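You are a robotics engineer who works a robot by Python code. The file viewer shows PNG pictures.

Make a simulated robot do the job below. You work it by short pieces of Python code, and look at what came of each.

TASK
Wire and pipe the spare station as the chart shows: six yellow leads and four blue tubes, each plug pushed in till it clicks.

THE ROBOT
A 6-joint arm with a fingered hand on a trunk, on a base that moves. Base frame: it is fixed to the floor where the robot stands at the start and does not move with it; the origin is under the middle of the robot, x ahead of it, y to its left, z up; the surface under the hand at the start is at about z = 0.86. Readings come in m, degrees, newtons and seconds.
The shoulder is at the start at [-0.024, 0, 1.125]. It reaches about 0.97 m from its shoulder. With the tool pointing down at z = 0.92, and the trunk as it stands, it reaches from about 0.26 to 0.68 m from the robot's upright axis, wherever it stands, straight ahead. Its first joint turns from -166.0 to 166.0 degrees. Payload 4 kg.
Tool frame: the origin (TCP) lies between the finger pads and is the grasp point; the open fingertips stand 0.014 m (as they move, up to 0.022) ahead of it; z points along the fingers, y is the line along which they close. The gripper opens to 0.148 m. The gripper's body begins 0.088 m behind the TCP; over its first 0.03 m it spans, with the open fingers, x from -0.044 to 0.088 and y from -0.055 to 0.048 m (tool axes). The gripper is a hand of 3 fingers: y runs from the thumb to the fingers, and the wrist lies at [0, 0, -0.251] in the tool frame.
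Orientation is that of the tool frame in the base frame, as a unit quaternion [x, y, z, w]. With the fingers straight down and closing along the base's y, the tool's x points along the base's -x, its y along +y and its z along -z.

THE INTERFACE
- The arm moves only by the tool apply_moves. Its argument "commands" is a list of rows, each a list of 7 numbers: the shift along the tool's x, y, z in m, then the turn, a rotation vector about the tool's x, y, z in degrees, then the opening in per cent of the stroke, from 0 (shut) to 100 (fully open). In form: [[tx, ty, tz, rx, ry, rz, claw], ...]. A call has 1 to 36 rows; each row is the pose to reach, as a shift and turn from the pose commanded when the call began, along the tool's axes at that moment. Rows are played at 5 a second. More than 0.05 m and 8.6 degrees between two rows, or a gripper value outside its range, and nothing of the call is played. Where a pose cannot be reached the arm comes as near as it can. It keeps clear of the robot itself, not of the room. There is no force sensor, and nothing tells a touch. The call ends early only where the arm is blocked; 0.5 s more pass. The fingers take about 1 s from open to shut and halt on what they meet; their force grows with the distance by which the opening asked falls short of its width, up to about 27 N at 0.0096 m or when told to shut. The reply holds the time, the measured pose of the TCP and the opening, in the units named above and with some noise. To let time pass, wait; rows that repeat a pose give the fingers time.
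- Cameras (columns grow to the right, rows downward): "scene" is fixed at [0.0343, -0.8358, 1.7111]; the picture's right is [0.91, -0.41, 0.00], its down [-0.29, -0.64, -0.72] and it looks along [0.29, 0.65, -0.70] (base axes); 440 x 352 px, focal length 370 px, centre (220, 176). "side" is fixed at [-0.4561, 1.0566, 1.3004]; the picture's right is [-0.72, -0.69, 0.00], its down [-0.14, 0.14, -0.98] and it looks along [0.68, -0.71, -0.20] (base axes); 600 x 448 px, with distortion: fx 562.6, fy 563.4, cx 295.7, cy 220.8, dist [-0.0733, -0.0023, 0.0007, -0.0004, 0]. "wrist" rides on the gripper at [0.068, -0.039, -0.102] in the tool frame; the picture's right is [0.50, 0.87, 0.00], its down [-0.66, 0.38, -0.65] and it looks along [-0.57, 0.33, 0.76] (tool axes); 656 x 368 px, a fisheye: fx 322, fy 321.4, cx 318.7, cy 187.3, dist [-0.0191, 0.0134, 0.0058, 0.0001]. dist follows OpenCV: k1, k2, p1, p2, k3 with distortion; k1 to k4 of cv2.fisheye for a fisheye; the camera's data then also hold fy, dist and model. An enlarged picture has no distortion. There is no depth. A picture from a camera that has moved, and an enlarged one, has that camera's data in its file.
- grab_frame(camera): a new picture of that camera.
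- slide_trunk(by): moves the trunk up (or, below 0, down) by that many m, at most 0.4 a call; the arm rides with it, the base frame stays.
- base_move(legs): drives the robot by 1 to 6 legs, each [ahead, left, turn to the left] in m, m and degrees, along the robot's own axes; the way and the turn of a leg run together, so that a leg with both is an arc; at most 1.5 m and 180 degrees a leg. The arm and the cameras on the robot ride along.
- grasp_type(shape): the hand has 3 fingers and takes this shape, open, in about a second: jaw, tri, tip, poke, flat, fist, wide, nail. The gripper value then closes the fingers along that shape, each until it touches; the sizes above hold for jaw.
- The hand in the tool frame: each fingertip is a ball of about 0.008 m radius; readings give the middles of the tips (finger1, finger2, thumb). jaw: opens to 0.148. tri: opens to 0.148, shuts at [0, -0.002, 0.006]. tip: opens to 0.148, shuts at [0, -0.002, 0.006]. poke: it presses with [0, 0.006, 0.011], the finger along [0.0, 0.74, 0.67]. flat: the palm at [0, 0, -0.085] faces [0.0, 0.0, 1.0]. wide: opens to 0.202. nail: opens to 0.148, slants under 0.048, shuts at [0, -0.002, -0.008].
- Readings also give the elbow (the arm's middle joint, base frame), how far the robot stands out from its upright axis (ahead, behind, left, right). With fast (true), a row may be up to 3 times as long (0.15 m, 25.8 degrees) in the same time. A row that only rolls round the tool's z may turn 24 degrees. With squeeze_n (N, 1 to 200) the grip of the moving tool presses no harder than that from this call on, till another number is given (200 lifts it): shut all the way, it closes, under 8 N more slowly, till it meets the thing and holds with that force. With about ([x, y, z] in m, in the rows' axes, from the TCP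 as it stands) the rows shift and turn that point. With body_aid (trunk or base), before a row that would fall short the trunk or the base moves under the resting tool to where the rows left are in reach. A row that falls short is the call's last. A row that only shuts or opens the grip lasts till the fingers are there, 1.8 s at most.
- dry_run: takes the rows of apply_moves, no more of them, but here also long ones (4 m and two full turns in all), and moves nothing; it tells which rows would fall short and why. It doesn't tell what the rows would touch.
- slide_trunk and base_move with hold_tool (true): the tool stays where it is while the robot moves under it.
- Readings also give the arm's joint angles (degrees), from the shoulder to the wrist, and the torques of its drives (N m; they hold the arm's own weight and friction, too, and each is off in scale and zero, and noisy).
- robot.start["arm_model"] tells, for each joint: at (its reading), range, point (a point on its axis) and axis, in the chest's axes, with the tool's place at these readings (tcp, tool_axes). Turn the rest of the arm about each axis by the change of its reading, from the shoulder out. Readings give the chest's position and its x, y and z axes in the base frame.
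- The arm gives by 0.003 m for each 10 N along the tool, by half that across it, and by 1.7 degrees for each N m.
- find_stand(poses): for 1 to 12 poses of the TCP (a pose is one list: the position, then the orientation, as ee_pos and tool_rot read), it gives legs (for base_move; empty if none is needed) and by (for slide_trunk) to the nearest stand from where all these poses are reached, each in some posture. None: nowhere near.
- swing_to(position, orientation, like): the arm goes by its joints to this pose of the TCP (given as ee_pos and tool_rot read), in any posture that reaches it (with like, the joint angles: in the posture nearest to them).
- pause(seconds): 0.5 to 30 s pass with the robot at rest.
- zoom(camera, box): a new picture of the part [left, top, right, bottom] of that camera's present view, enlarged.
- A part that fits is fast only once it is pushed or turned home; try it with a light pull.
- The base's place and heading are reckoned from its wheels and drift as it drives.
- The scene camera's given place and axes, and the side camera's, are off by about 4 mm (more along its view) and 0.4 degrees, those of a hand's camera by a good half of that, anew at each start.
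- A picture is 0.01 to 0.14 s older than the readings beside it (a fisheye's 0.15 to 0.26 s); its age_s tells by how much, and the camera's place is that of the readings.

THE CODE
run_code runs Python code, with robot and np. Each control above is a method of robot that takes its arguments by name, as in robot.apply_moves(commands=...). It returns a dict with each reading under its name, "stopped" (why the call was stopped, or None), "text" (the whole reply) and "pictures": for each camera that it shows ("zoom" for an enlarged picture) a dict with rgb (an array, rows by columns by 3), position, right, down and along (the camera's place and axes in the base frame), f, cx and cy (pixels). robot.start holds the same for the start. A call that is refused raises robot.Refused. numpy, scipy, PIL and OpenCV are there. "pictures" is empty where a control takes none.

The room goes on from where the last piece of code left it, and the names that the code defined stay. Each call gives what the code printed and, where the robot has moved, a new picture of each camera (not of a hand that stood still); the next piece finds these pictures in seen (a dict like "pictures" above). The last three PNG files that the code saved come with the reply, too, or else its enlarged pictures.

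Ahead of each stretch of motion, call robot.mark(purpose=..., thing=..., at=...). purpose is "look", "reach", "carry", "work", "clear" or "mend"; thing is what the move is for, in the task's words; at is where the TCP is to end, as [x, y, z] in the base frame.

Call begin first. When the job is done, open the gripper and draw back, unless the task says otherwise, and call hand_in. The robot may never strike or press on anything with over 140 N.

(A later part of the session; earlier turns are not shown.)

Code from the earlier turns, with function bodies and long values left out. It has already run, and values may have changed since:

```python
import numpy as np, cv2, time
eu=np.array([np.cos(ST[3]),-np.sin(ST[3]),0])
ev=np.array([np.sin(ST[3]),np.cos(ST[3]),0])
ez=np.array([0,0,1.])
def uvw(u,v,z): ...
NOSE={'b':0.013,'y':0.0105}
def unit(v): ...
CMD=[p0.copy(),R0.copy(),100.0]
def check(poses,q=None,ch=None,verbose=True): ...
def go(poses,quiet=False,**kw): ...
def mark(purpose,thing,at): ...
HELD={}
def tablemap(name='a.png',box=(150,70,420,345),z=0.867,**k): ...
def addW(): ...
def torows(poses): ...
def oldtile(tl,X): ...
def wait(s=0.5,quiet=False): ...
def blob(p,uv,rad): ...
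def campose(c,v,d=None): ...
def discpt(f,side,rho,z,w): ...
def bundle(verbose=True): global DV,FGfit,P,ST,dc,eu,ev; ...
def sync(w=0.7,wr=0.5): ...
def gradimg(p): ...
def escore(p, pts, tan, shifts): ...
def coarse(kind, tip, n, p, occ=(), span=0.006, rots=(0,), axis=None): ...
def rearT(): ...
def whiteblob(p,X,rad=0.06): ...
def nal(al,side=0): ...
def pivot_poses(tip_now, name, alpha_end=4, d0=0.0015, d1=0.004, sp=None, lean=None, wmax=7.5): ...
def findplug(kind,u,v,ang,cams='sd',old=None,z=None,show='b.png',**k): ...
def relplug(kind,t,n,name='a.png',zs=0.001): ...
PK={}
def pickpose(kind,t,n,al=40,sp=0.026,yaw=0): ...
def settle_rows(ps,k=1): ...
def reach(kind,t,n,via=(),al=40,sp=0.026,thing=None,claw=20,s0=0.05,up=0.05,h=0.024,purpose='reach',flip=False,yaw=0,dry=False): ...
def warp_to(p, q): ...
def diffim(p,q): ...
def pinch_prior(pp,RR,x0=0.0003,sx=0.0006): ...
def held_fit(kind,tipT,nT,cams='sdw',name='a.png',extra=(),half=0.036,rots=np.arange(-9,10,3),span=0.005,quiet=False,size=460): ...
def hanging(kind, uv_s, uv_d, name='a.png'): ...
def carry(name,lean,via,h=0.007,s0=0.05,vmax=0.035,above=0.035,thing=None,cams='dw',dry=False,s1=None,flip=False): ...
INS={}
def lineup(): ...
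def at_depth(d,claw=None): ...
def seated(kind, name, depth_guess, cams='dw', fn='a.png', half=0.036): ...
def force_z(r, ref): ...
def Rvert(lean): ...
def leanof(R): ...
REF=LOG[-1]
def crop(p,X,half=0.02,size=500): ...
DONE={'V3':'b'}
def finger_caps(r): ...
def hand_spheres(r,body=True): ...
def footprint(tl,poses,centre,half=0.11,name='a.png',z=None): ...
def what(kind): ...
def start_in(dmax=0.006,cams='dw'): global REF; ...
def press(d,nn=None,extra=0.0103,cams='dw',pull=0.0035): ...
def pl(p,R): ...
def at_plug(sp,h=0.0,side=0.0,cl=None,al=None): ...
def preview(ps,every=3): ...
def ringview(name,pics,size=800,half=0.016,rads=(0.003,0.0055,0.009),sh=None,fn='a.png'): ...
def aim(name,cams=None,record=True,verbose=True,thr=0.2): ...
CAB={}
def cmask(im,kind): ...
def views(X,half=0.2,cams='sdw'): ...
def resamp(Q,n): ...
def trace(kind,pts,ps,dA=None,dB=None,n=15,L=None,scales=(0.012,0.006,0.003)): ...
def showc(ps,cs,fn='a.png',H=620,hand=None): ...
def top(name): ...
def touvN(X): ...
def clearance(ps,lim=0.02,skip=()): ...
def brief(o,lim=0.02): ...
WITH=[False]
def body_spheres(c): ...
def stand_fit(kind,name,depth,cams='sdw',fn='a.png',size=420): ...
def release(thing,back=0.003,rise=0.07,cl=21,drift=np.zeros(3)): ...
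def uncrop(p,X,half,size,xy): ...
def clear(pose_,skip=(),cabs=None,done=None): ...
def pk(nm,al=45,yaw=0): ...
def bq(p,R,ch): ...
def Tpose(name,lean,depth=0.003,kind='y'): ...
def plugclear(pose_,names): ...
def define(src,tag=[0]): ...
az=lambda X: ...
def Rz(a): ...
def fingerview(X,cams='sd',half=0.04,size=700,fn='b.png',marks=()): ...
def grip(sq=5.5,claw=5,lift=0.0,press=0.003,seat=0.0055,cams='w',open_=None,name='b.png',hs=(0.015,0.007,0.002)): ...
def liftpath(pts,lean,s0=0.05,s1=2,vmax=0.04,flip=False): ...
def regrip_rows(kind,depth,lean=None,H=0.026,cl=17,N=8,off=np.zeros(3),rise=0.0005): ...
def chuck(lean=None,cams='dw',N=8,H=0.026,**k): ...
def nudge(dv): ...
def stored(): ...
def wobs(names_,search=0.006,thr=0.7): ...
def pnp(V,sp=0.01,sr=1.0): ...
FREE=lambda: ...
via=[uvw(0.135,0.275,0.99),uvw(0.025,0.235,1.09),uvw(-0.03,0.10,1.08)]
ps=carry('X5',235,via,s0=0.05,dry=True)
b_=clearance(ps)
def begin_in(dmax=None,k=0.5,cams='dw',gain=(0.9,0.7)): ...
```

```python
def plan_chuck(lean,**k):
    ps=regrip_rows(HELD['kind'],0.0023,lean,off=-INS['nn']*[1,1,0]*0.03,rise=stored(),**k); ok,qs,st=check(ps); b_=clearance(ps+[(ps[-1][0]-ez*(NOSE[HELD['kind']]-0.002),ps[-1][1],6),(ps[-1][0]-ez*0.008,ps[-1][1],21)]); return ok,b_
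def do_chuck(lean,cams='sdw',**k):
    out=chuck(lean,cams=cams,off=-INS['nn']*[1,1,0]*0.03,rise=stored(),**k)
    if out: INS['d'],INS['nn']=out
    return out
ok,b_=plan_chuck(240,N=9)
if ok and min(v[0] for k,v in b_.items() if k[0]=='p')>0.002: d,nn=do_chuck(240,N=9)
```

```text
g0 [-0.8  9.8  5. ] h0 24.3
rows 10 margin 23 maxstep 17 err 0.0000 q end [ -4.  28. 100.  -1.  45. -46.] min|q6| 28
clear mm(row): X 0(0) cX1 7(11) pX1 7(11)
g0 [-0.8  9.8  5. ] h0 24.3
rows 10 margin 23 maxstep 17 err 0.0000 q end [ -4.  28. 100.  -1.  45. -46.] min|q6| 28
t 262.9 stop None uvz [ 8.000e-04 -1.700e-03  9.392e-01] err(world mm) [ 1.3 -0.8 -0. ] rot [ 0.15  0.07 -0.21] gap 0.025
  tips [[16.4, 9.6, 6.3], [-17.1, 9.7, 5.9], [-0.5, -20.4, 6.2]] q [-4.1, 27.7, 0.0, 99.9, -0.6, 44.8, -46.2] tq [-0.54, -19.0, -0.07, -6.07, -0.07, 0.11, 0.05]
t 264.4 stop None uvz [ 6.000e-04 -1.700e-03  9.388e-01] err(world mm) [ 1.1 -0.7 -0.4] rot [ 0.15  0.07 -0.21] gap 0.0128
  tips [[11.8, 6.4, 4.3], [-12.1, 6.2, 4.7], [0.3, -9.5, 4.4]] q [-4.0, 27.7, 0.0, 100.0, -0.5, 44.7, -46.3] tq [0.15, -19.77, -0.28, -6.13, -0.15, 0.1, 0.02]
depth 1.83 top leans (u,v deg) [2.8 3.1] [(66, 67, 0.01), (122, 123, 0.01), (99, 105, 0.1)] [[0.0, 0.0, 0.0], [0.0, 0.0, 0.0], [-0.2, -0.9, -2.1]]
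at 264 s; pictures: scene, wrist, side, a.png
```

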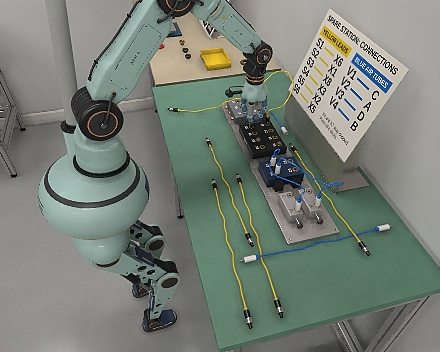

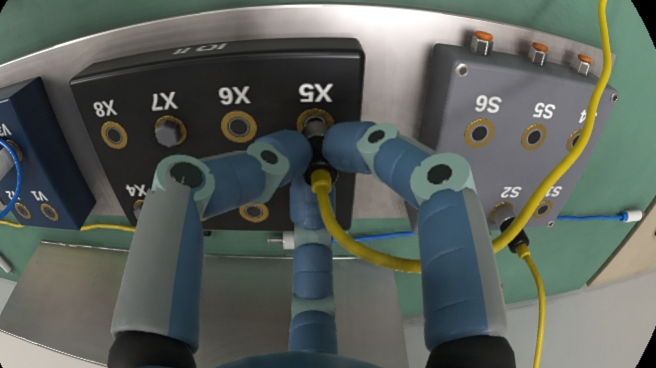

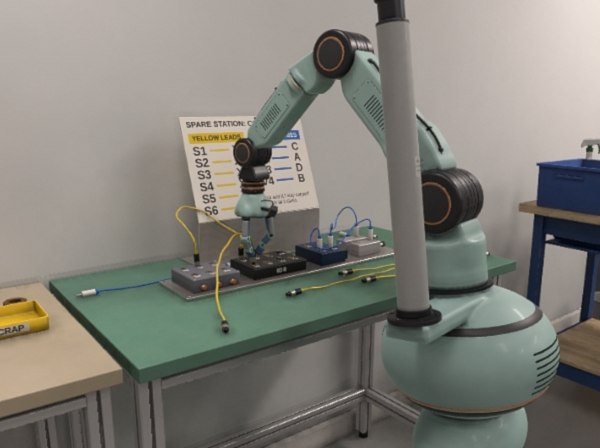

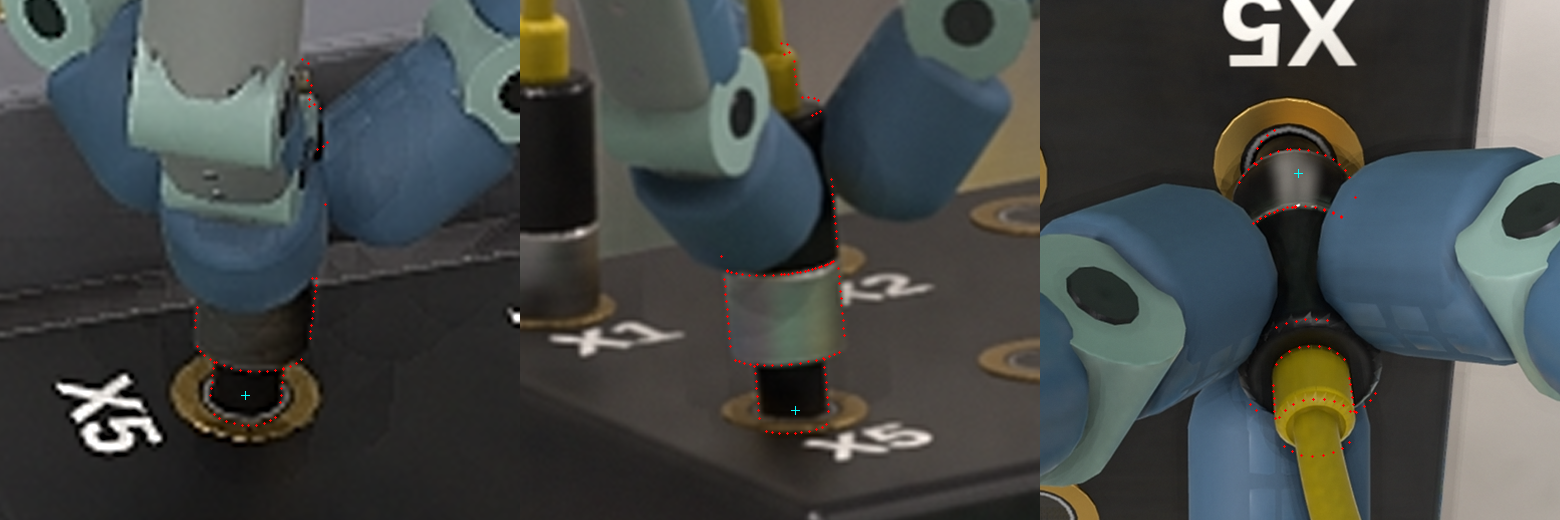

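```python
res_=press(d,nn,cams='sdw')
```

```text
t 266.1 stop None uvz [-0.0022 -0.0024  0.9289] err(world mm) [-0.6 -0.1  8.1] rot [ 0.25 -0.33 -0.21] gap 0.0139
  tips [[11.8, 6.4, 4.3], [-10.6, 5.3, 3.9], [0.3, -9.5, 4.4]] q [-3.8, 28.7, 0.0, 100.5, -0.3, 43.0, -46.6] tq [-0.04, -10.0, 0.01, -1.32, -0.09, -0.2, 0.06]
push force [-1.1  0.3 18.6] hand moved 9.9
depth 9.90 top leans (u,v deg) [0.3 0.9] [(39, 39, 0.02), (75, 79, 0.1), (89, 103, 0.15)] [[-0.0, -0.0, -0.0], [0.0, 0.0, 0.0], [-3.2, -0.1, -3.3]]
t 267.4 stop None uvz [-5.000e-04 -1.400e-03  9.315e-01] err(world mm) [ 1.3  0.6 -2.8] rot [ 0.25  0.03 -0.17] gap 0.0128
  tips [[13.1, 5.8, 4.5], [-10.6, 5.4, 4.8], [0.3, -9.5, 4.4]] q [-4.0, 28.3, 0.0, 100.4, -0.5, 43.8, -46.3] tq [-0.21, -24.13, 0.0, -8.83, 0.03, -0.01, 0.04]
pull force [-0.5 -0.  -9.6]
depth 10.04 top leans (u,v deg) [3.2 0.7] [(59, 62, 0.03), (92, 98, 0.06), (87, 92, 0.13)] [[-0.0, 0.0, -0.0], [0.0, 0.0, 0.0], [-0.8, -0.2, -1.4]]
at 267 s; pictures: scene, wrist, side, a.png
```

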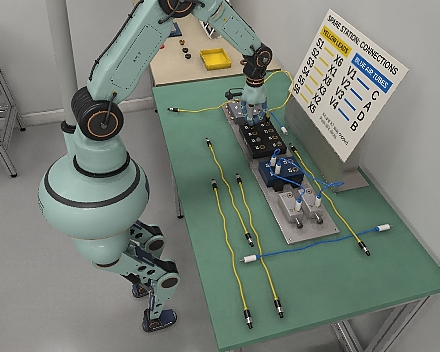

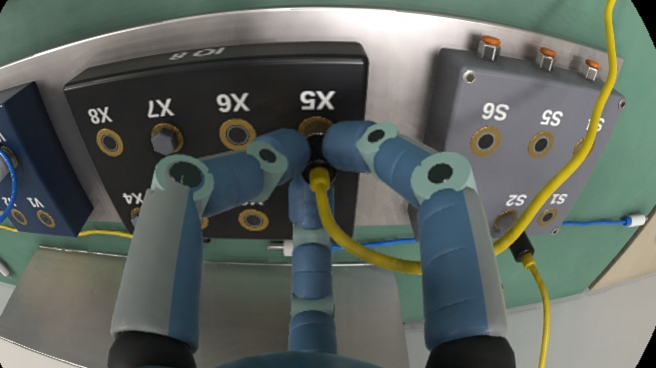

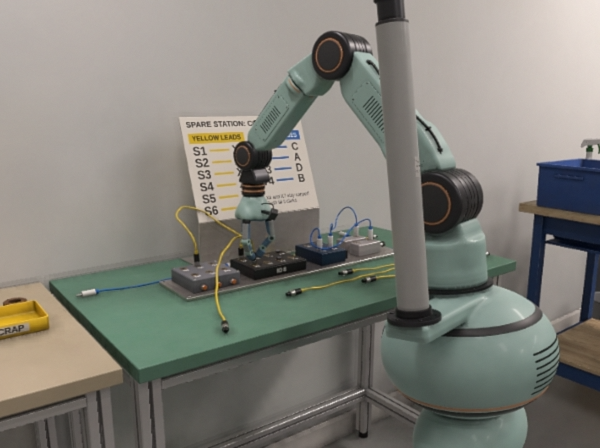

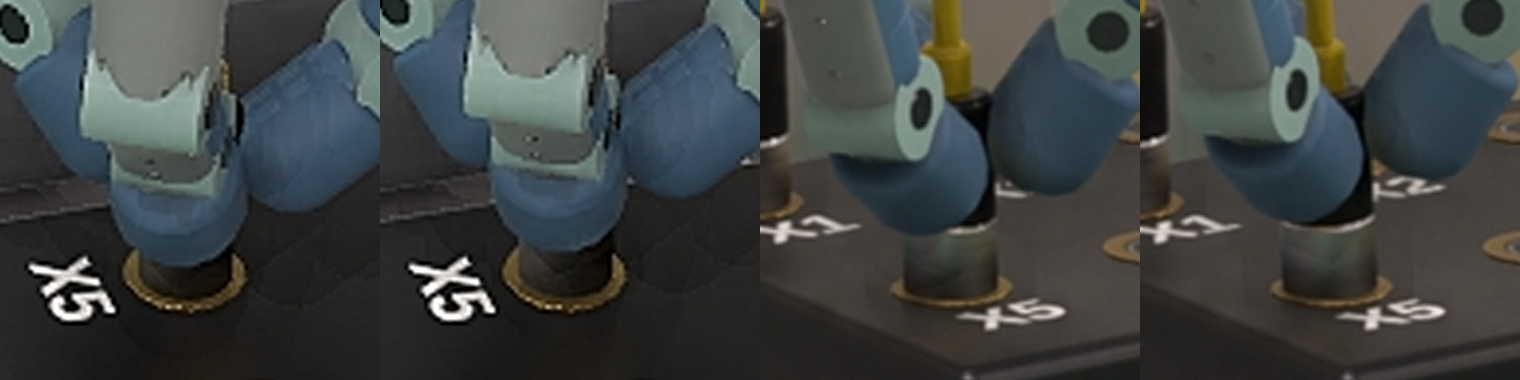

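```python
DONE['X5']='y'
r=release('yellow lead plug in X5',rise=0.085)
sc7=tablemap('a.png',ur=(-0.33,0.2),vr=(-0.3,0.44),res=0.0006)
```

```text
rows 6 margin 46 maxstep 4 err 0.0000 q end [ -4.  21.  97.  -1.  55. -46.] min|q6| 44
at 269 s; pictures: scene, wrist, side, a.png
```

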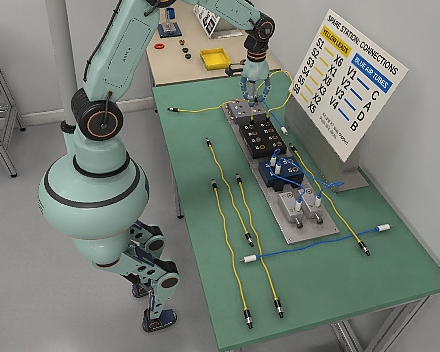

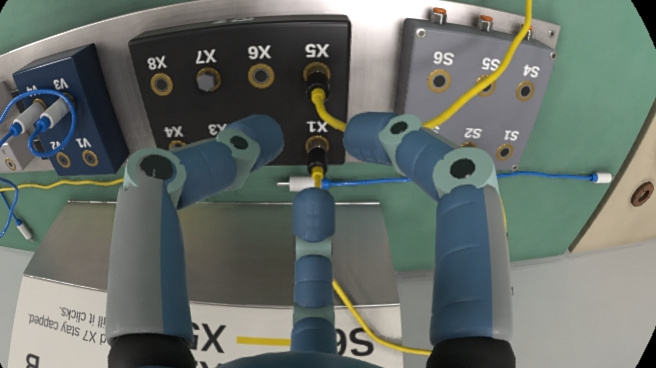

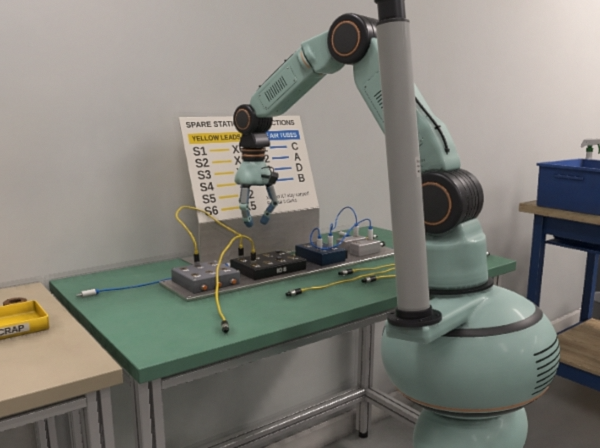

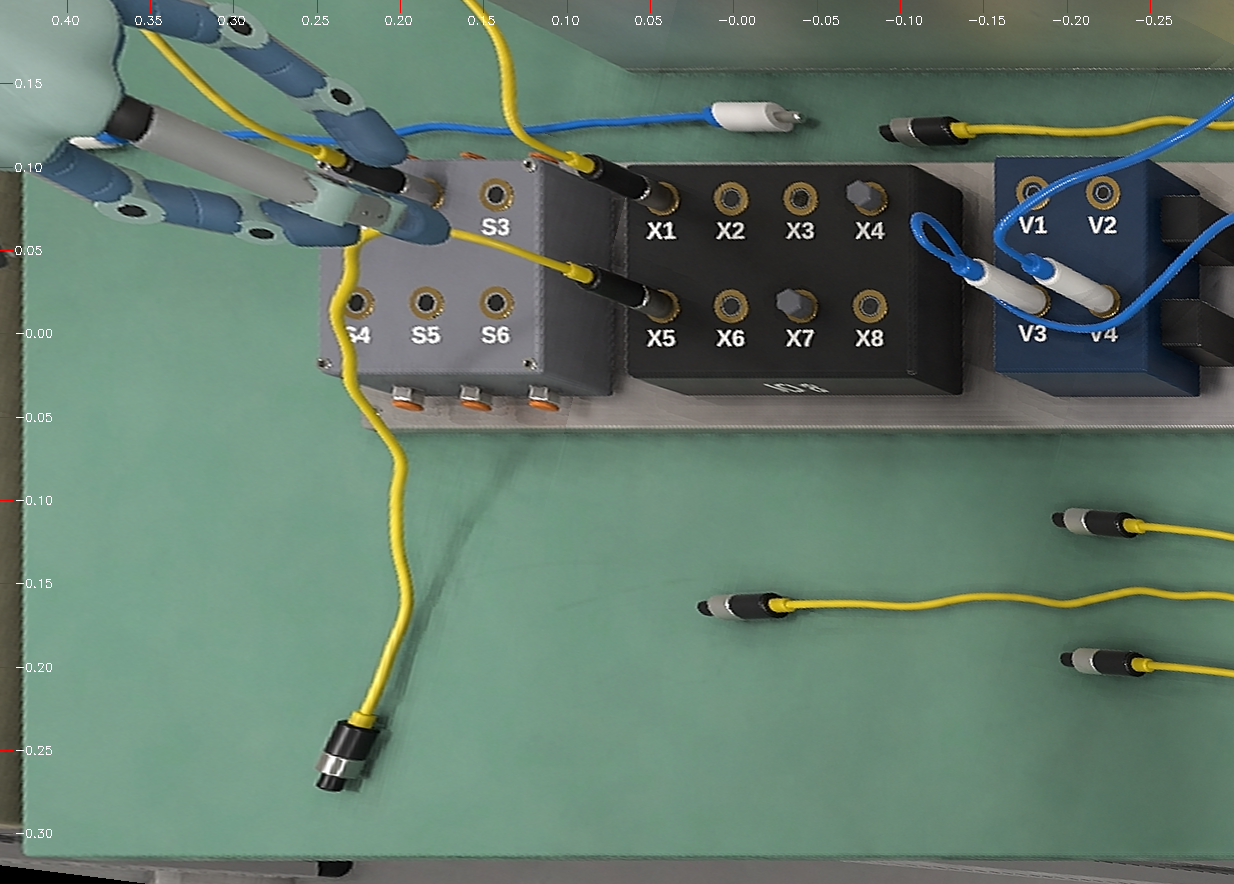

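```python
t,n,_=findplug('y',-0.273,0.243,152,cams='sd',show='a.png')
vs=views(uvw(-0.1,0.1,0.9),0.22)
CAB['X5']=trace('y',[top('X5'),uvw(0.003,0.012,0.97),uvw(0.005,0.07,0.975),uvw(-0.03,0.135,0.94),uvw(-0.1,0.165,0.9),uvw(-0.17,0.19,0.875),t-n*0.05],vs,ez,-n); showc(vs,[CAB['X5']],'b.png')
via=[uvw(-0.11,0.1,1.06)]
ps=reach('y',t,n,via=via,al=44,sp=0.0258,claw=19,up=0,dry=True); _=clearance(ps)
print(brief(clear(pickpose('y',t,n,44,0.0255)[:2]+(19,))))
```

```text
tip uv [-0.2727  0.2419  0.8676] ang 153.7 pitch 0.1 [(195, 196, 0.02), (176, 180, 0.15)] score 4.8
q [-23.  39. 104.  39.  64.  30.]
rows 16 margin 41 maxstep 7 err 0.0000 q end [-23.  39. 104.  39.  64.  30.] min|q6| 57
clear mm(row): 
table -1 cX5 13
at 269 s; pictures: a.png, b.png
```

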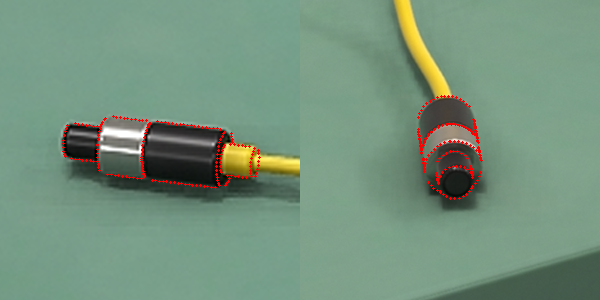

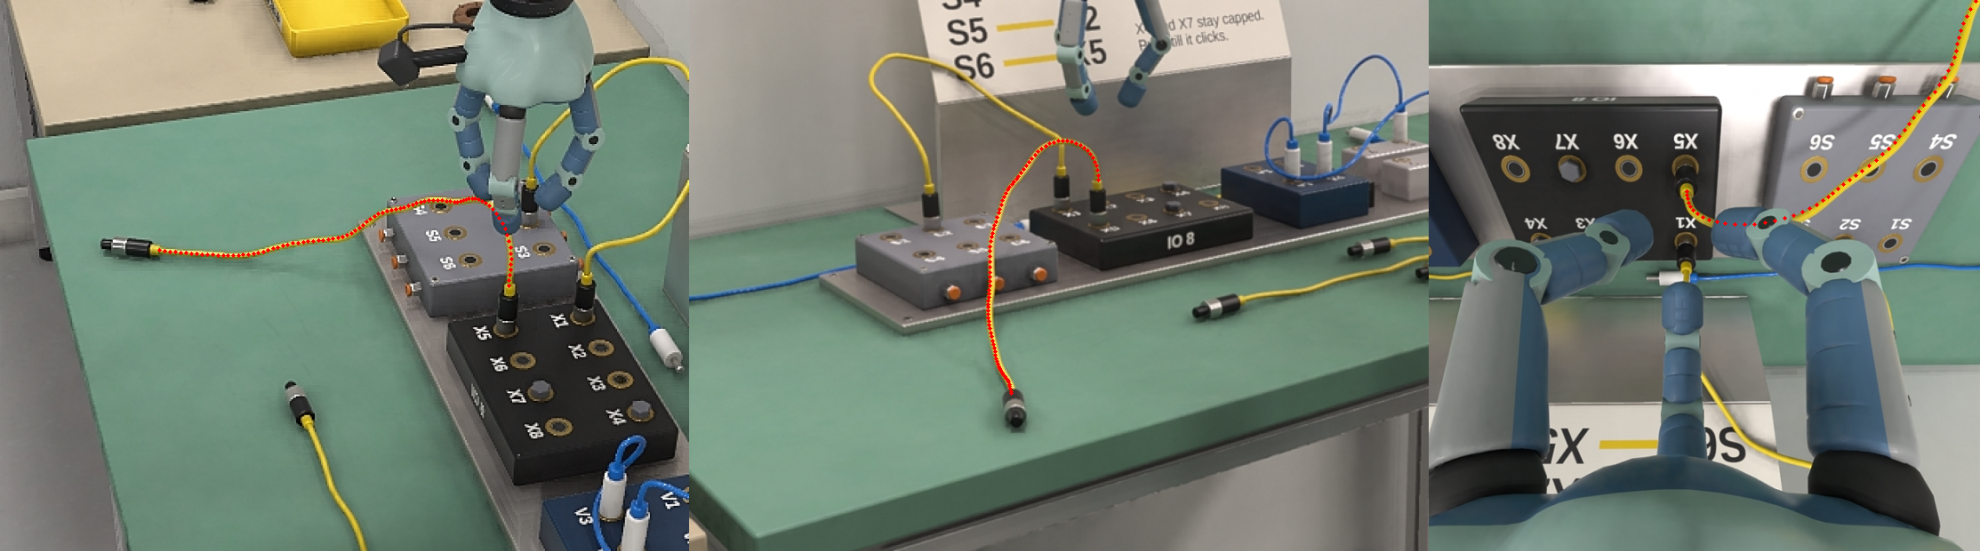

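```python
def pick(kind,t,n,via,al=44,sp=0.0258,claw=19,up=0,gain=0.75,cams='sdw',seat=0.007,lift=0.02,**k):
    r=reach(kind,t,n,via=via,al=al,sp=sp,claw=claw,up=up,**k)
    if not r or r['stopped']: return
    dv=(PK['t2']-PK['n2']*0.035)-(t-n*0.035); da=np.degrees(np.arccos(np.clip(PK['n2']@n,-1,1)))
    if np.linalg.norm(dv)>0.0035 or da>4: print('plug not where expected',dv*1000,da); return
    PK['t2']=t+(PK['t2']-t)*gain; PK['n2']=unit(n+(PK['n2']-n)*gain); out=grip(lift=lift,cams=cams,seat=seat); WITH[0]=True; return out
tT,nT=pick('y',t,n,via)
CAB.pop('X5')
via=[uvw(-0.225,0.18,0.96),uvw(-0.2,0.07,1.0),uvw(-0.09,0.065,1.01)]
for lean in (105,120):
    ps=carry('S6',lean,via,s0=0.05,dry=True); b_=clearance(ps)
preview(ps)
```

```text
q [-23.  39. 104.  39.  64.  30.]
rows 16 margin 41 maxstep 7 err 0.0000 q end [-23.  39. 104.  39.  64.  30.] min|q6| 57
t 272.7 stop None uvz [-0.2383  0.2246  0.9032] err(world mm) [-0.2 -0.2 -1.3] rot [-0.01 -0.02  0.07] gap 0.0282
  tips [[18.8, 11.5, 6.0], [-19.4, 10.5, 6.5], [0.3, -21.8, 6.3]] q [-22.4, 39.1, 0.0, 103.8, 39.4, 64.4, 29.6] tq [-1.51, -19.86, -0.08, -4.1, 0.44, 0.68, -0.02]
hand camera: shift uvz [-0.7 -0.1  0.2] ang 153.8 [(128, 143, 0.05)] score 4.4
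rows 7 margin 43 maxstep 1 err 0.0000 q end [-23.  43. 103.  41.  62.  28.] min|q6| 62
t 275.0 stop None uvz [-0.2402  0.2264  0.8771] err(world mm) [ 2.  -0.5  3.5] rot [ 0.15 -0.11  0.06] gap 0.0179
  tips [[13.9, 5.6, 3.7], [-13.3, 4.7, 4.5], [-0.4, -12.1, 3.5]] q [-22.6, 42.5, 0.0, 103.3, 40.5, 62.0, 27.6] tq [-2.34, -18.11, -0.15, -2.5, 0.28, 0.39, -0.04]
table force [ 2.5 -2.2  5.2]
t 276.3 stop None uvz [-0.2426  0.2266  0.9024] err(world mm) [-0.4  0.1  1.8] rot [ 0.13 -0.07 -0.03] gap 0.0154
  tips [[13.9, 5.6, 3.7], [-12.9, 5.9, 5.1], [0.0, -10.8, 3.9]] q [-22.8, 39.1, 0.0, 104.2, 39.8, 63.8, 29.6] tq [-0.88, -19.75, -0.08, -4.52, 0.33, 0.82, 0.04]
tip [  0.1 -17.4  32.5] alpha 41.3 side 0.0 tilt 87.3 sp 26.7 off [ 0.1 -1.2 -1.1] [(113, 113, 0.01), (145, 150, 0.09), (112, 124, 0.09)] score [4.0, 4.7, 3.5] shifts [[0.4, 0.1, 0.5], [0.7, 0.2, -0.1], [-0.0, -0.0, 0.0]]
q [-31.  43.  82. -42.  75. 137.]
rows 18 margin 35 maxstep 9 err 0.0000 q end [-31.  43.  82. -42.  75. 137.] min|q6| 65
clear mm(row): S 6(17)
q [-32.  38.  93. -51.  64. 133.]
rows 18 margin 38 maxstep 9 err 0.0000 q end [-32.  38.  93. -51.  64. 133.] min|q6| 64
clear mm(row): S 6(17)
0 tip [-0.274  0.237  0.906] nose az 154 pitch -3 hand lean 334/46 low 0.898 cam [-0.165  0.264  1.023]
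3 tip [-0.265  0.173  0.962] nose az 157 pitch -13 hand lean 354/37 low 0.957 cam [-0.165  0.239  1.07 ]
6 tip [-0.245  0.093  0.972] nose az 162 pitch -30 hand lean 24/30 low 0.975 cam [-0.162  0.191  1.07 ]
9 tip [-0.199  0.069  0.968] nose az 167 pitch -49 hand lean 61/27 low 0.981 cam [-0.138  0.188  1.059]
12 tip [-0.106  0.067  0.963] nose az 173 pitch -69 hand lean 96/32 low 0.978 cam [-0.071  0.197  1.052]
15 tip [-0.007  0.088  0.945] nose az -15 pitch nan hand lean 120/41 low 0.958 cam [0.    0.222 1.036]
17 tip [0.    0.09  0.912] nose az -15 pitch nan hand lean 120/41 low 0.924 cam [0.007 0.224 1.002]
at 276 s; pictures: scene, wrist, side, a.png, b.png
```

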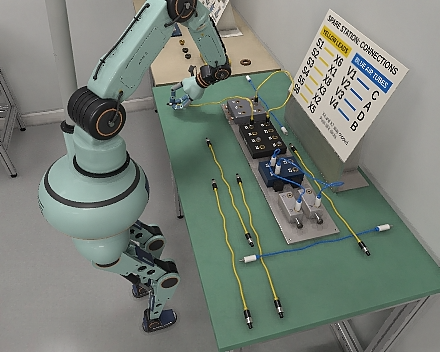

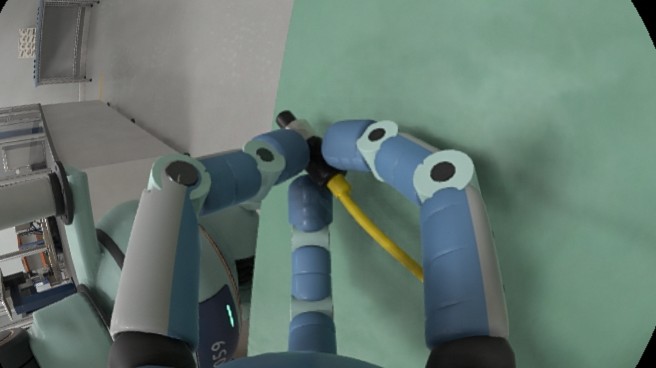

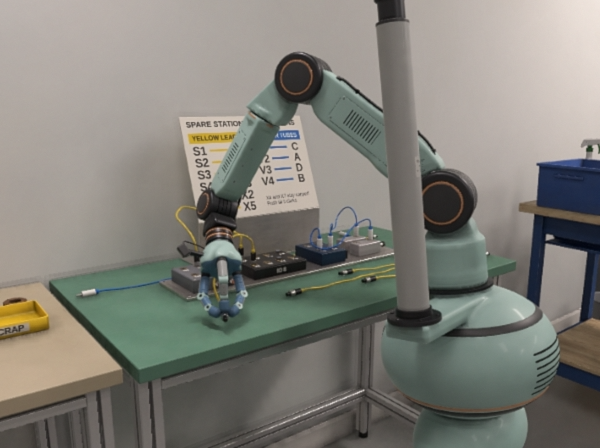

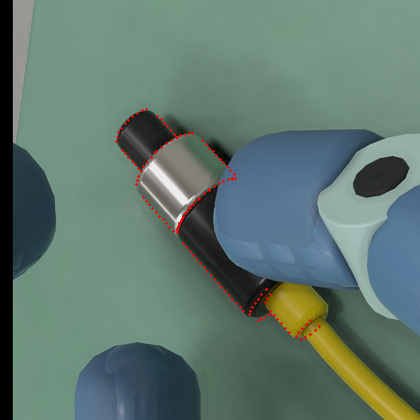

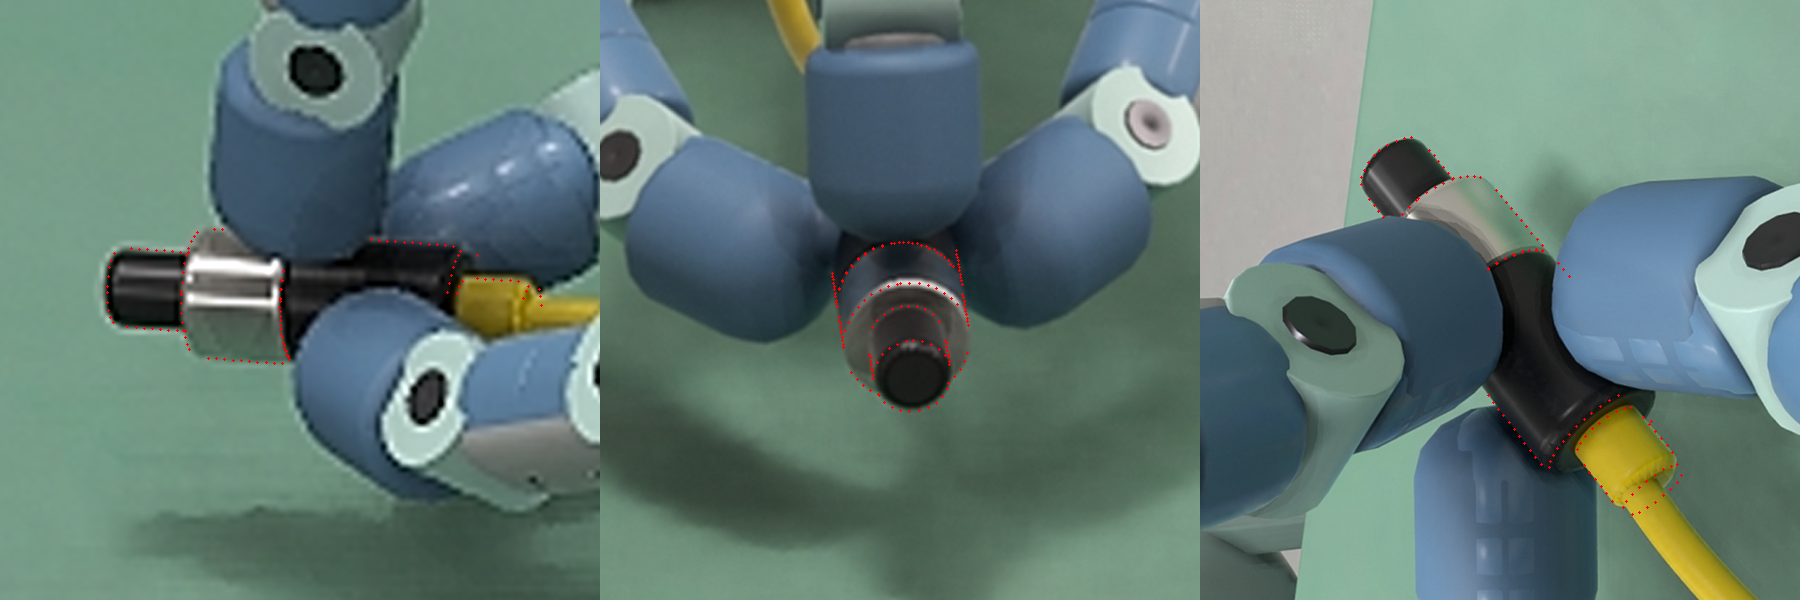

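```python
via=[uvw(-0.235,0.17,0.96),uvw(-0.22,0.06,1.0),uvw(-0.11,0.09,1.01)]
ps=carry('S6',108,via,s0=0.05,s1=3,dry=True); b_=clearance(ps); ok,qs,st=check(ps,verbose=False)
if ok and min(v[0] for k,v in b_.items() if k not in('S','table'))>0.01: r=carry('S6',108,via,s0=0.05,s1=3,cams='sdw')
```

```text
q [-31.  42.  84. -44.  72. 136.]
rows 21 margin 28 maxstep 9 err 0.0000 q end [-31.  42.  84. -44.  72. 136.] min|q6| 65
clear mm(row): S 6(20)
q [-31.  42.  84. -44.  72. 136.]
rows 21 margin 28 maxstep 9 err 0.0000 q end [-31.  42.  84. -44.  72. 136.] min|q6| 65
t 280.9 stop None uvz [-4.000e-04  9.880e-02  9.463e-01] err(world mm) [ 2.4  0.5 -1.1] rot [-0.05 -0.25  0.13] gap 0.0158
  tips [[13.9, 5.6, 3.7], [-12.9, 4.9, 4.9], [-0.1, -10.2, 3.1]] q [-30.8, 42.5, 0.0, 83.6, -44.0, 72.5, 135.8] tq [-2.34, -22.03, 0.46, -5.92, -0.49, 0.44, 0.14]
tip [ -0.7 -16.9  33. ] alpha 39.2 side -1.8 tilt 2.7 sp 26.7 off [ 0.5 -1.7 -1.4] [(159, 166, 0.01), (125, 127, 0.1), (111, 124, 0.1)] score [3.5, 4.3, 4.7] shifts [[1.6, -0.7, -0.9], [-0.7, -0.3, 0.3], [0.0, -0.0, 0.0]]
[('s', 0.8, [0.0, 0.0, 0.0], [2.3, -1.4, 5.4]), ('d', 0.87, [-0.0, -0.0, -0.1], [0.1, -0.9, 6.6]), ('w', 0.43, [-1.9, 1.1, -0.2], [2.7, -1.8, 6.5])]
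tip - socket (u,v,z mm) [ 2.15 -1.92  6.01] sd [0.14 0.14 0.12]
at 281 s; pictures: scene, wrist, side, a.png
```

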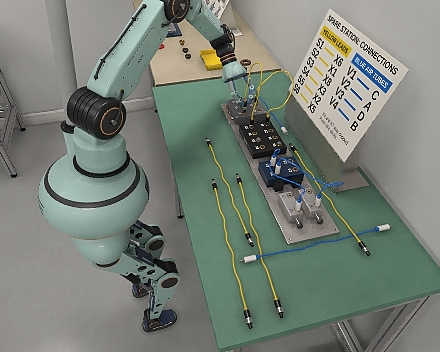

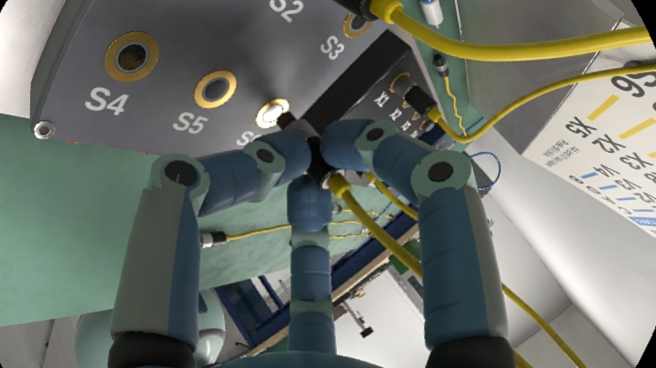

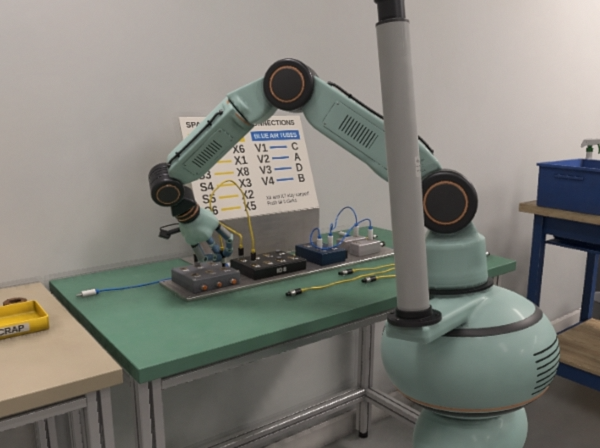

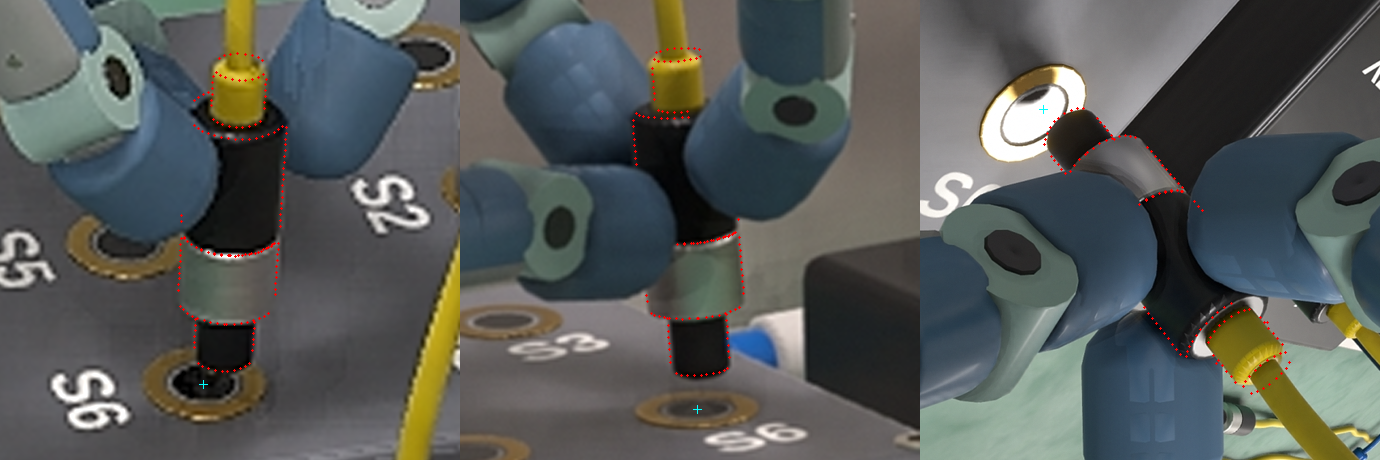

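```python
d,nn=begin_in(cams='sdw',k=0.7,gain=(0.8,0.8))
```

```text
rows 7 margin 34 maxstep 2 err 0.0000 q end [-31.  42.  86. -44.  69. 138.] min|q6| 69
t 282.8 stop None uvz [-0.0036  0.0992  0.9382] err(world mm) [0.7 0.6 2.6] rot [-0.02 -0.13 -0.01] gap 0.0162
  tips [[13.9, 5.6, 3.7], [-12.9, 4.9, 4.9], [-0.1, -10.2, 3.1]] q [-30.6, 42.1, 0.0, 85.6, -44.0, 69.6, 137.4] tq [-1.53, -19.5, -0.43, -5.14, -0.06, 0.19, 0.06]
force [0.1 0.2 3.8]
tip [ -0.5 -16.5  33.4] alpha 39.4 side -0.6 tilt 0.8 sp 26.7 off [-0.1 -1.1 -0.9] [(162, 165, 0.01), (124, 125, 0.08), (116, 124, 0.06)] score [3.5, 4.1, 3.6] shifts [[1.3, 0.6, 1.6], [0.3, -0.2, 2.2], [-0.0, 0.0, 0.0]]
[('s', 0.81, [0.0, -0.0, -0.0], [0.4, 1.3, -2.4]), ('d', 0.72, [-0.0, 0.0, -0.1], [-0.5, 0.4, -1.8]), ('w', 0.34, [-0.2, 1.5, -1.7], [-0.6, -0.8, -2.3])]
tip - socket (u,v,z mm) [-0.24  0.24 -1.8 ] sd [0.14 0.14 0.12]
depth 1.86 top leans (u,v deg) [-0.9  0.2] [(167, 171, 0.01), (123, 125, 0.1), (121, 130, 0.07)] [[-0.0, 0.0, 0.0], [-0.0, -0.0, -0.0], [-1.0, 0.2, -2.5]]
at 283 s; pictures: scene, wrist, side, a.png
```

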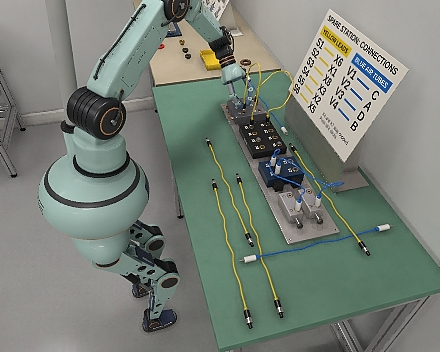

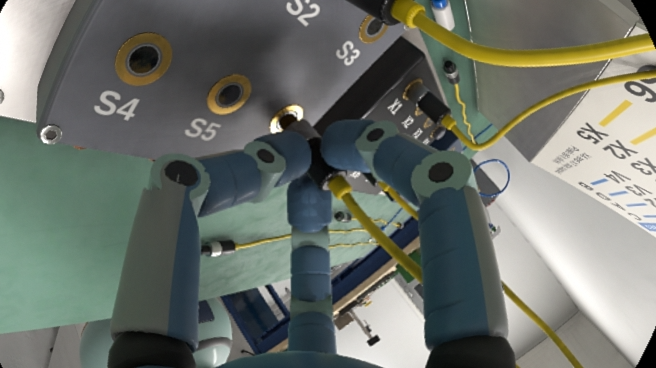

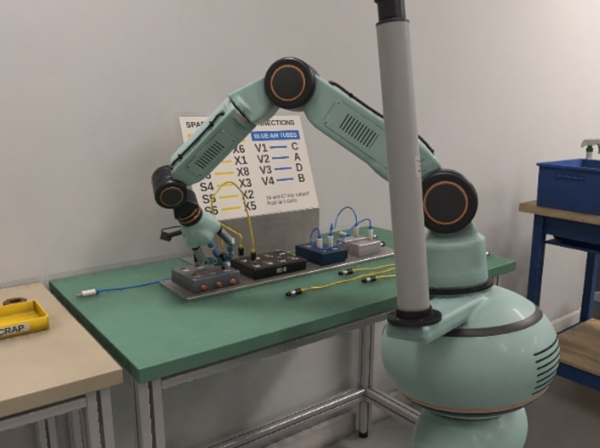

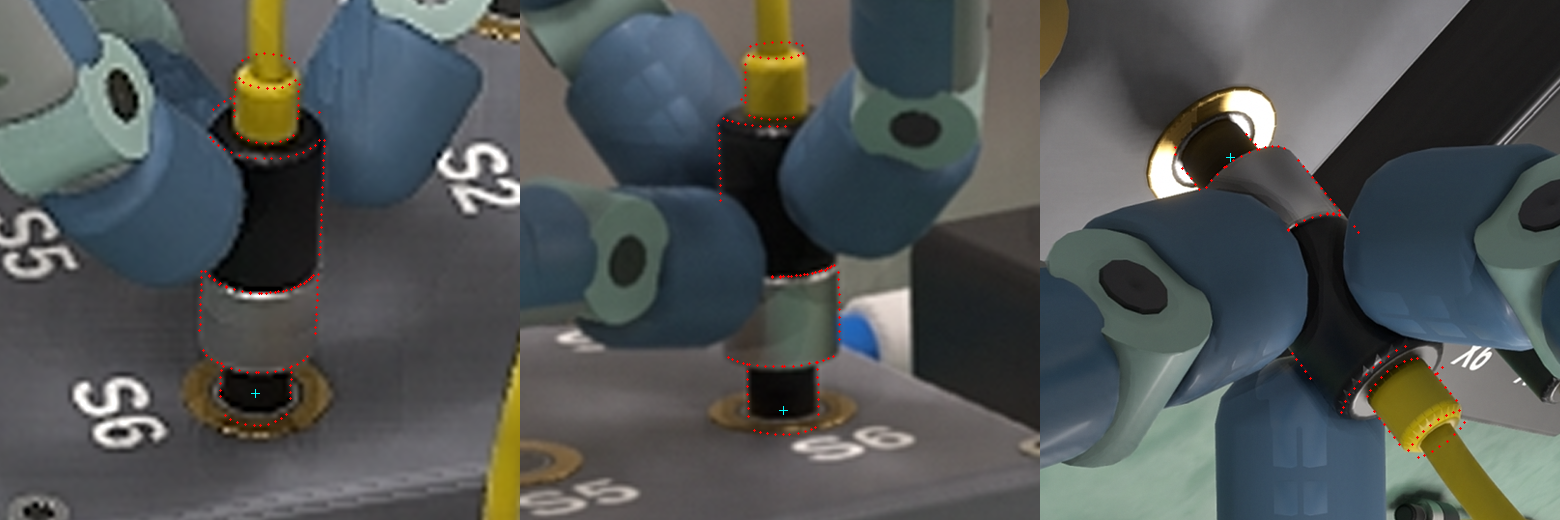

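```python
def nudge(dv,cams='dw'):
    mark('work',what(HELD['kind'])+' into '+HELD['name'],CMD[0]+dv); r=go([(CMD[0]+dv,CMD[1],CMD[2])],quiet=True); INS['S0']=INS['S0']+dv*[1,1,0]; print('force',force_z(r,REF))
    INS['d'],INS['nn']=stand_fit(HELD['kind'],HELD['name'],0.0023,cams=cams,size=520,fn='b.png'); return INS['d'],INS['nn']
d,nn=nudge(-ez*0.0012+eu*0.0004,cams='sdw')
ok,b_=plan_chuck(120,N=8)
if d>0.0021 and ok and min(v[0] for k,v in b_.items() if k[0]=='p')>0.002: d,nn=do_chuck(120,N=8)
```

```text
force [-0.   0.5  4.6]
depth 2.30 top leans (u,v deg) [0.4 0.2] [(162, 168, 0.02), (126, 127, 0.09), (109, 127, 0.06)] [[-0.0, 0.0, -0.0], [0.0, 0.0, 0.0], [-0.3, 1.7, -1.4]]
g0 [0.8 7.1 5. ] h0 24.2
rows 9 margin 34 maxstep 9 err 0.0000 q end [-14.  31.  93.  -2.  48.  85.] min|q6| 48
clear mm(row): S 2(0)
g0 [0.8 7.1 5. ] h0 24.2
rows 9 margin 34 maxstep 9 err 0.0000 q end [-14.  31.  93.  -2.  48.  85.] min|q6| 48
t 285.8 stop None uvz [-1.000e-04  9.100e-02  9.441e-01] err(world mm) [ 0.5 -0.2  0.9] rot [-0.04  0.23 -0.3 ] gap 0.0253
  tips [[18.2, 10.3, 6.1], [-17.9, 10.9, 5.6], [-0.2, -20.9, 6.2]] q [-13.8, 31.0, 0.0, 93.0, -2.3, 48.7, 84.6] tq [-0.92, -19.28, 0.03, -6.87, 0.09, 0.15, -0.03]
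t 287.4 stop None uvz [-2.000e-04  9.120e-02  9.439e-01] err(world mm) [0.5 0.  0.7] rot [-0.04  0.23 -0.3 ] gap 0.0084
  tips [[12.0, 6.8, 6.1], [-12.0, 6.6, 6.2], [-0.1, -9.6, 5.5]] q [-13.8, 31.0, 0.0, 93.0, -2.4, 48.7, 84.7] tq [-0.75, -20.08, 0.05, -5.36, 0.09, 0.11, 0.01]
depth 0.25 top leans (u,v deg) [ 2.8 -0.6] [(88, 89, 0.01), (132, 139, 0.01), (98, 106, 0.15)] [[-0.0, 0.0, -0.0], [-0.0, -0.0, 0.0], [-0.7, 0.3, -0.1]]
at 287 s; pictures: scene, wrist, side, b.png, a.png
```

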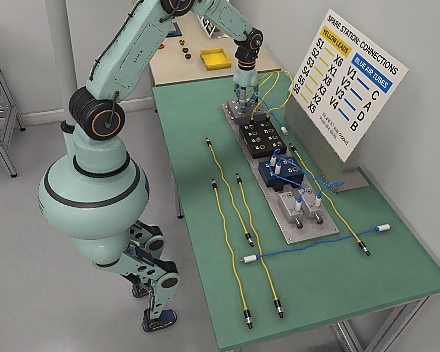

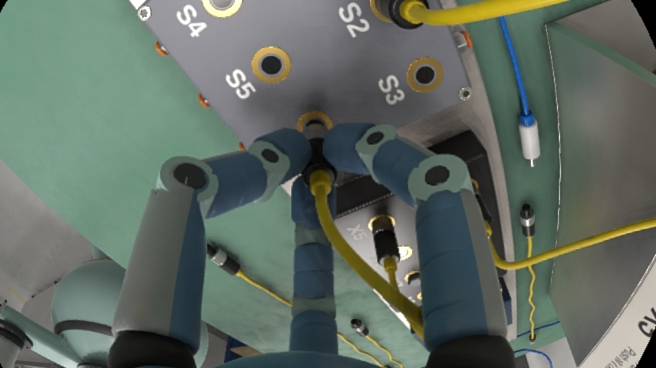

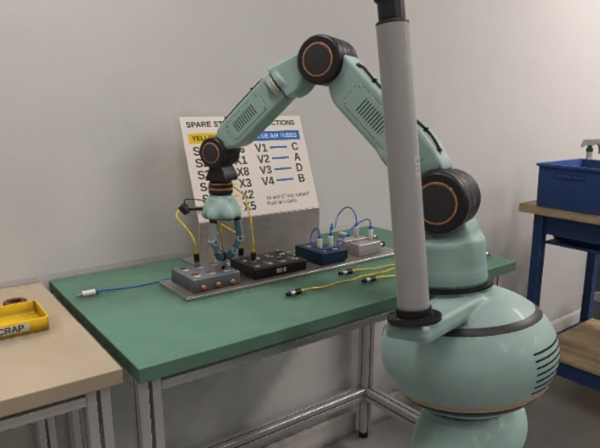

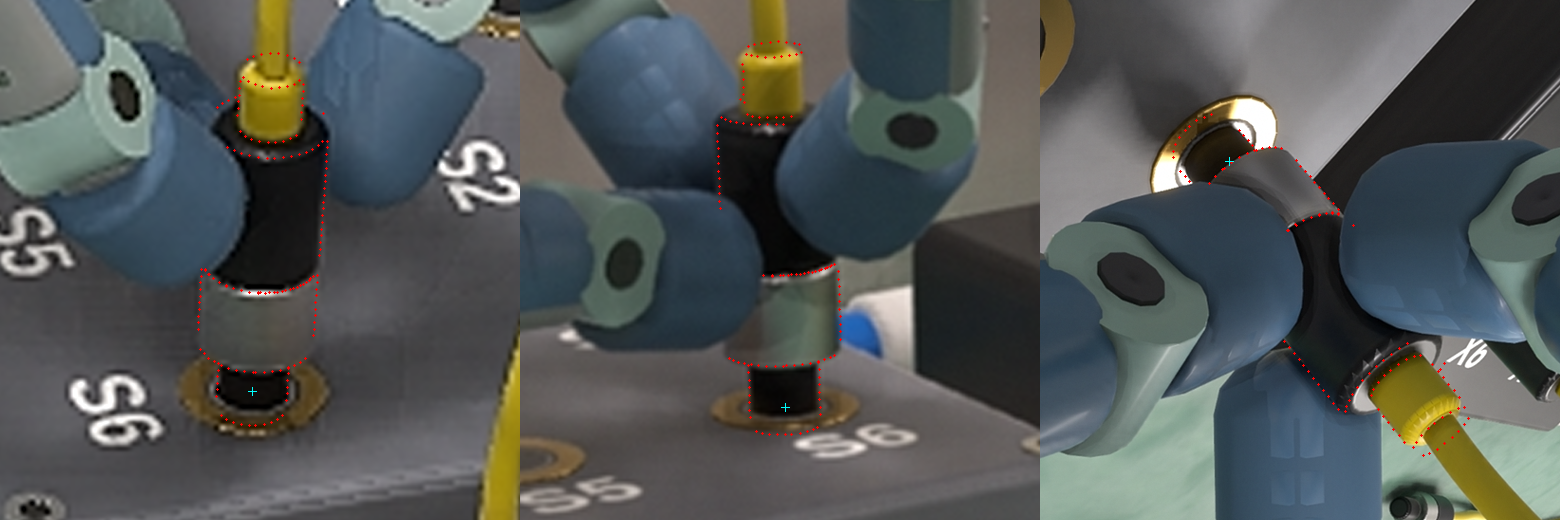

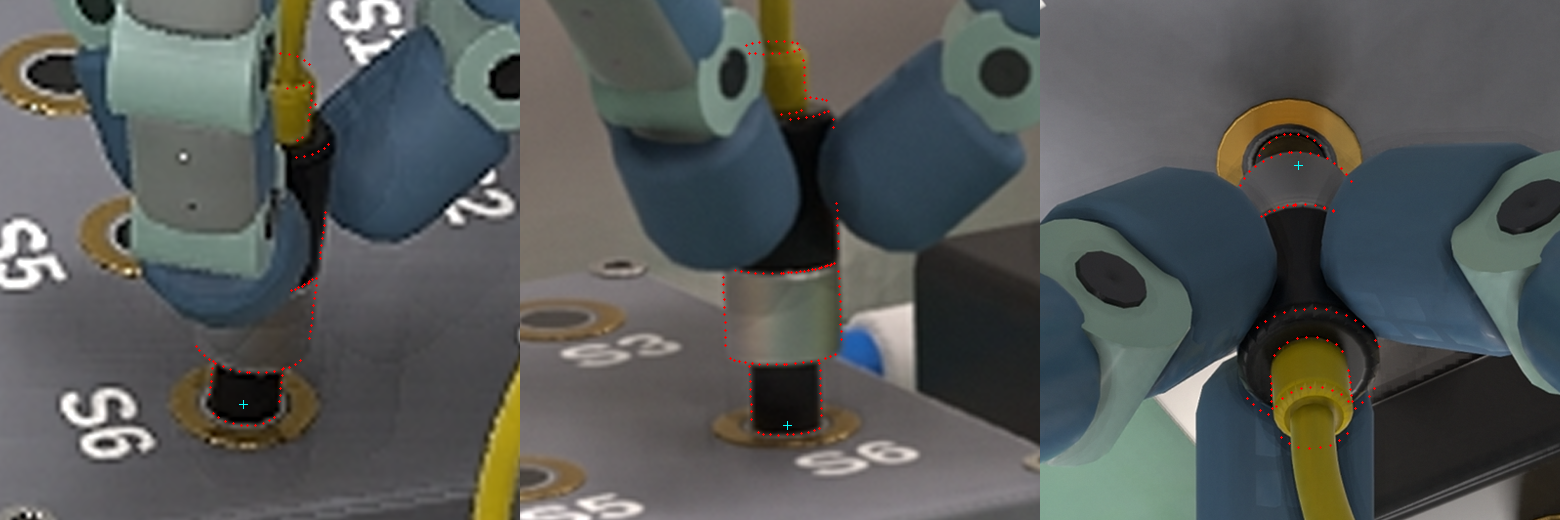

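```python
res_=press(d,nn*[0.4,0.4,1],cams='sdw')
```

```text
t 289.0 stop None uvz [-0.0012  0.0919  0.9329] err(world mm) [-0.   0.7  9.7] rot [ 0.13 -0.09 -0.3 ] gap 0.0085
  tips [[12.0, 6.8, 6.1], [-11.1, 6.1, 5.6], [0.0, -10.1, 5.0]] q [-13.9, 32.1, 0.0, 93.5, -2.5, 46.9, 84.9] tq [-0.58, -10.94, 0.08, -1.12, -0.15, -0.19, 0.01]
push force [-0.9  0.5 18.2] hand moved 11.0
depth 10.20 top leans (u,v deg) [1.5 0.7] [(63, 65, 0.02), (91, 100, 0.09), (94, 105, 0.16)] [[-0.0, 0.0, -0.0], [0.0, -0.0, 0.0], [0.8, 1.0, -2.8]]
t 290.3 stop None uvz [-6.000e-04  9.090e-02  9.361e-01] err(world mm) [ 0.4 -0.3 -0.6] rot [ 0.05  0.36 -0.18] gap 0.0069
  tips [[12.0, 6.8, 6.1], [-12.1, 7.0, 5.9], [-0.1, -9.9, 5.9]] q [-13.8, 31.7, 0.0, 93.5, -2.4, 47.6, 84.7] tq [-1.03, -24.28, 0.01, -8.94, -0.07, 0.08, 0.1]
pull force [-0.2  0.4 -8.3]
depth 10.13 top leans (u,v deg) [ 1.8 -0.6] [(69, 71, 0.01), (113, 117, 0.01), (81, 95, 0.06)] [[-0.0, 0.0, -0.0], [0.0, 0.0, 0.0], [-1.1, -1.0, 0.3]]
at 290 s; pictures: scene, wrist, side, a.png
```

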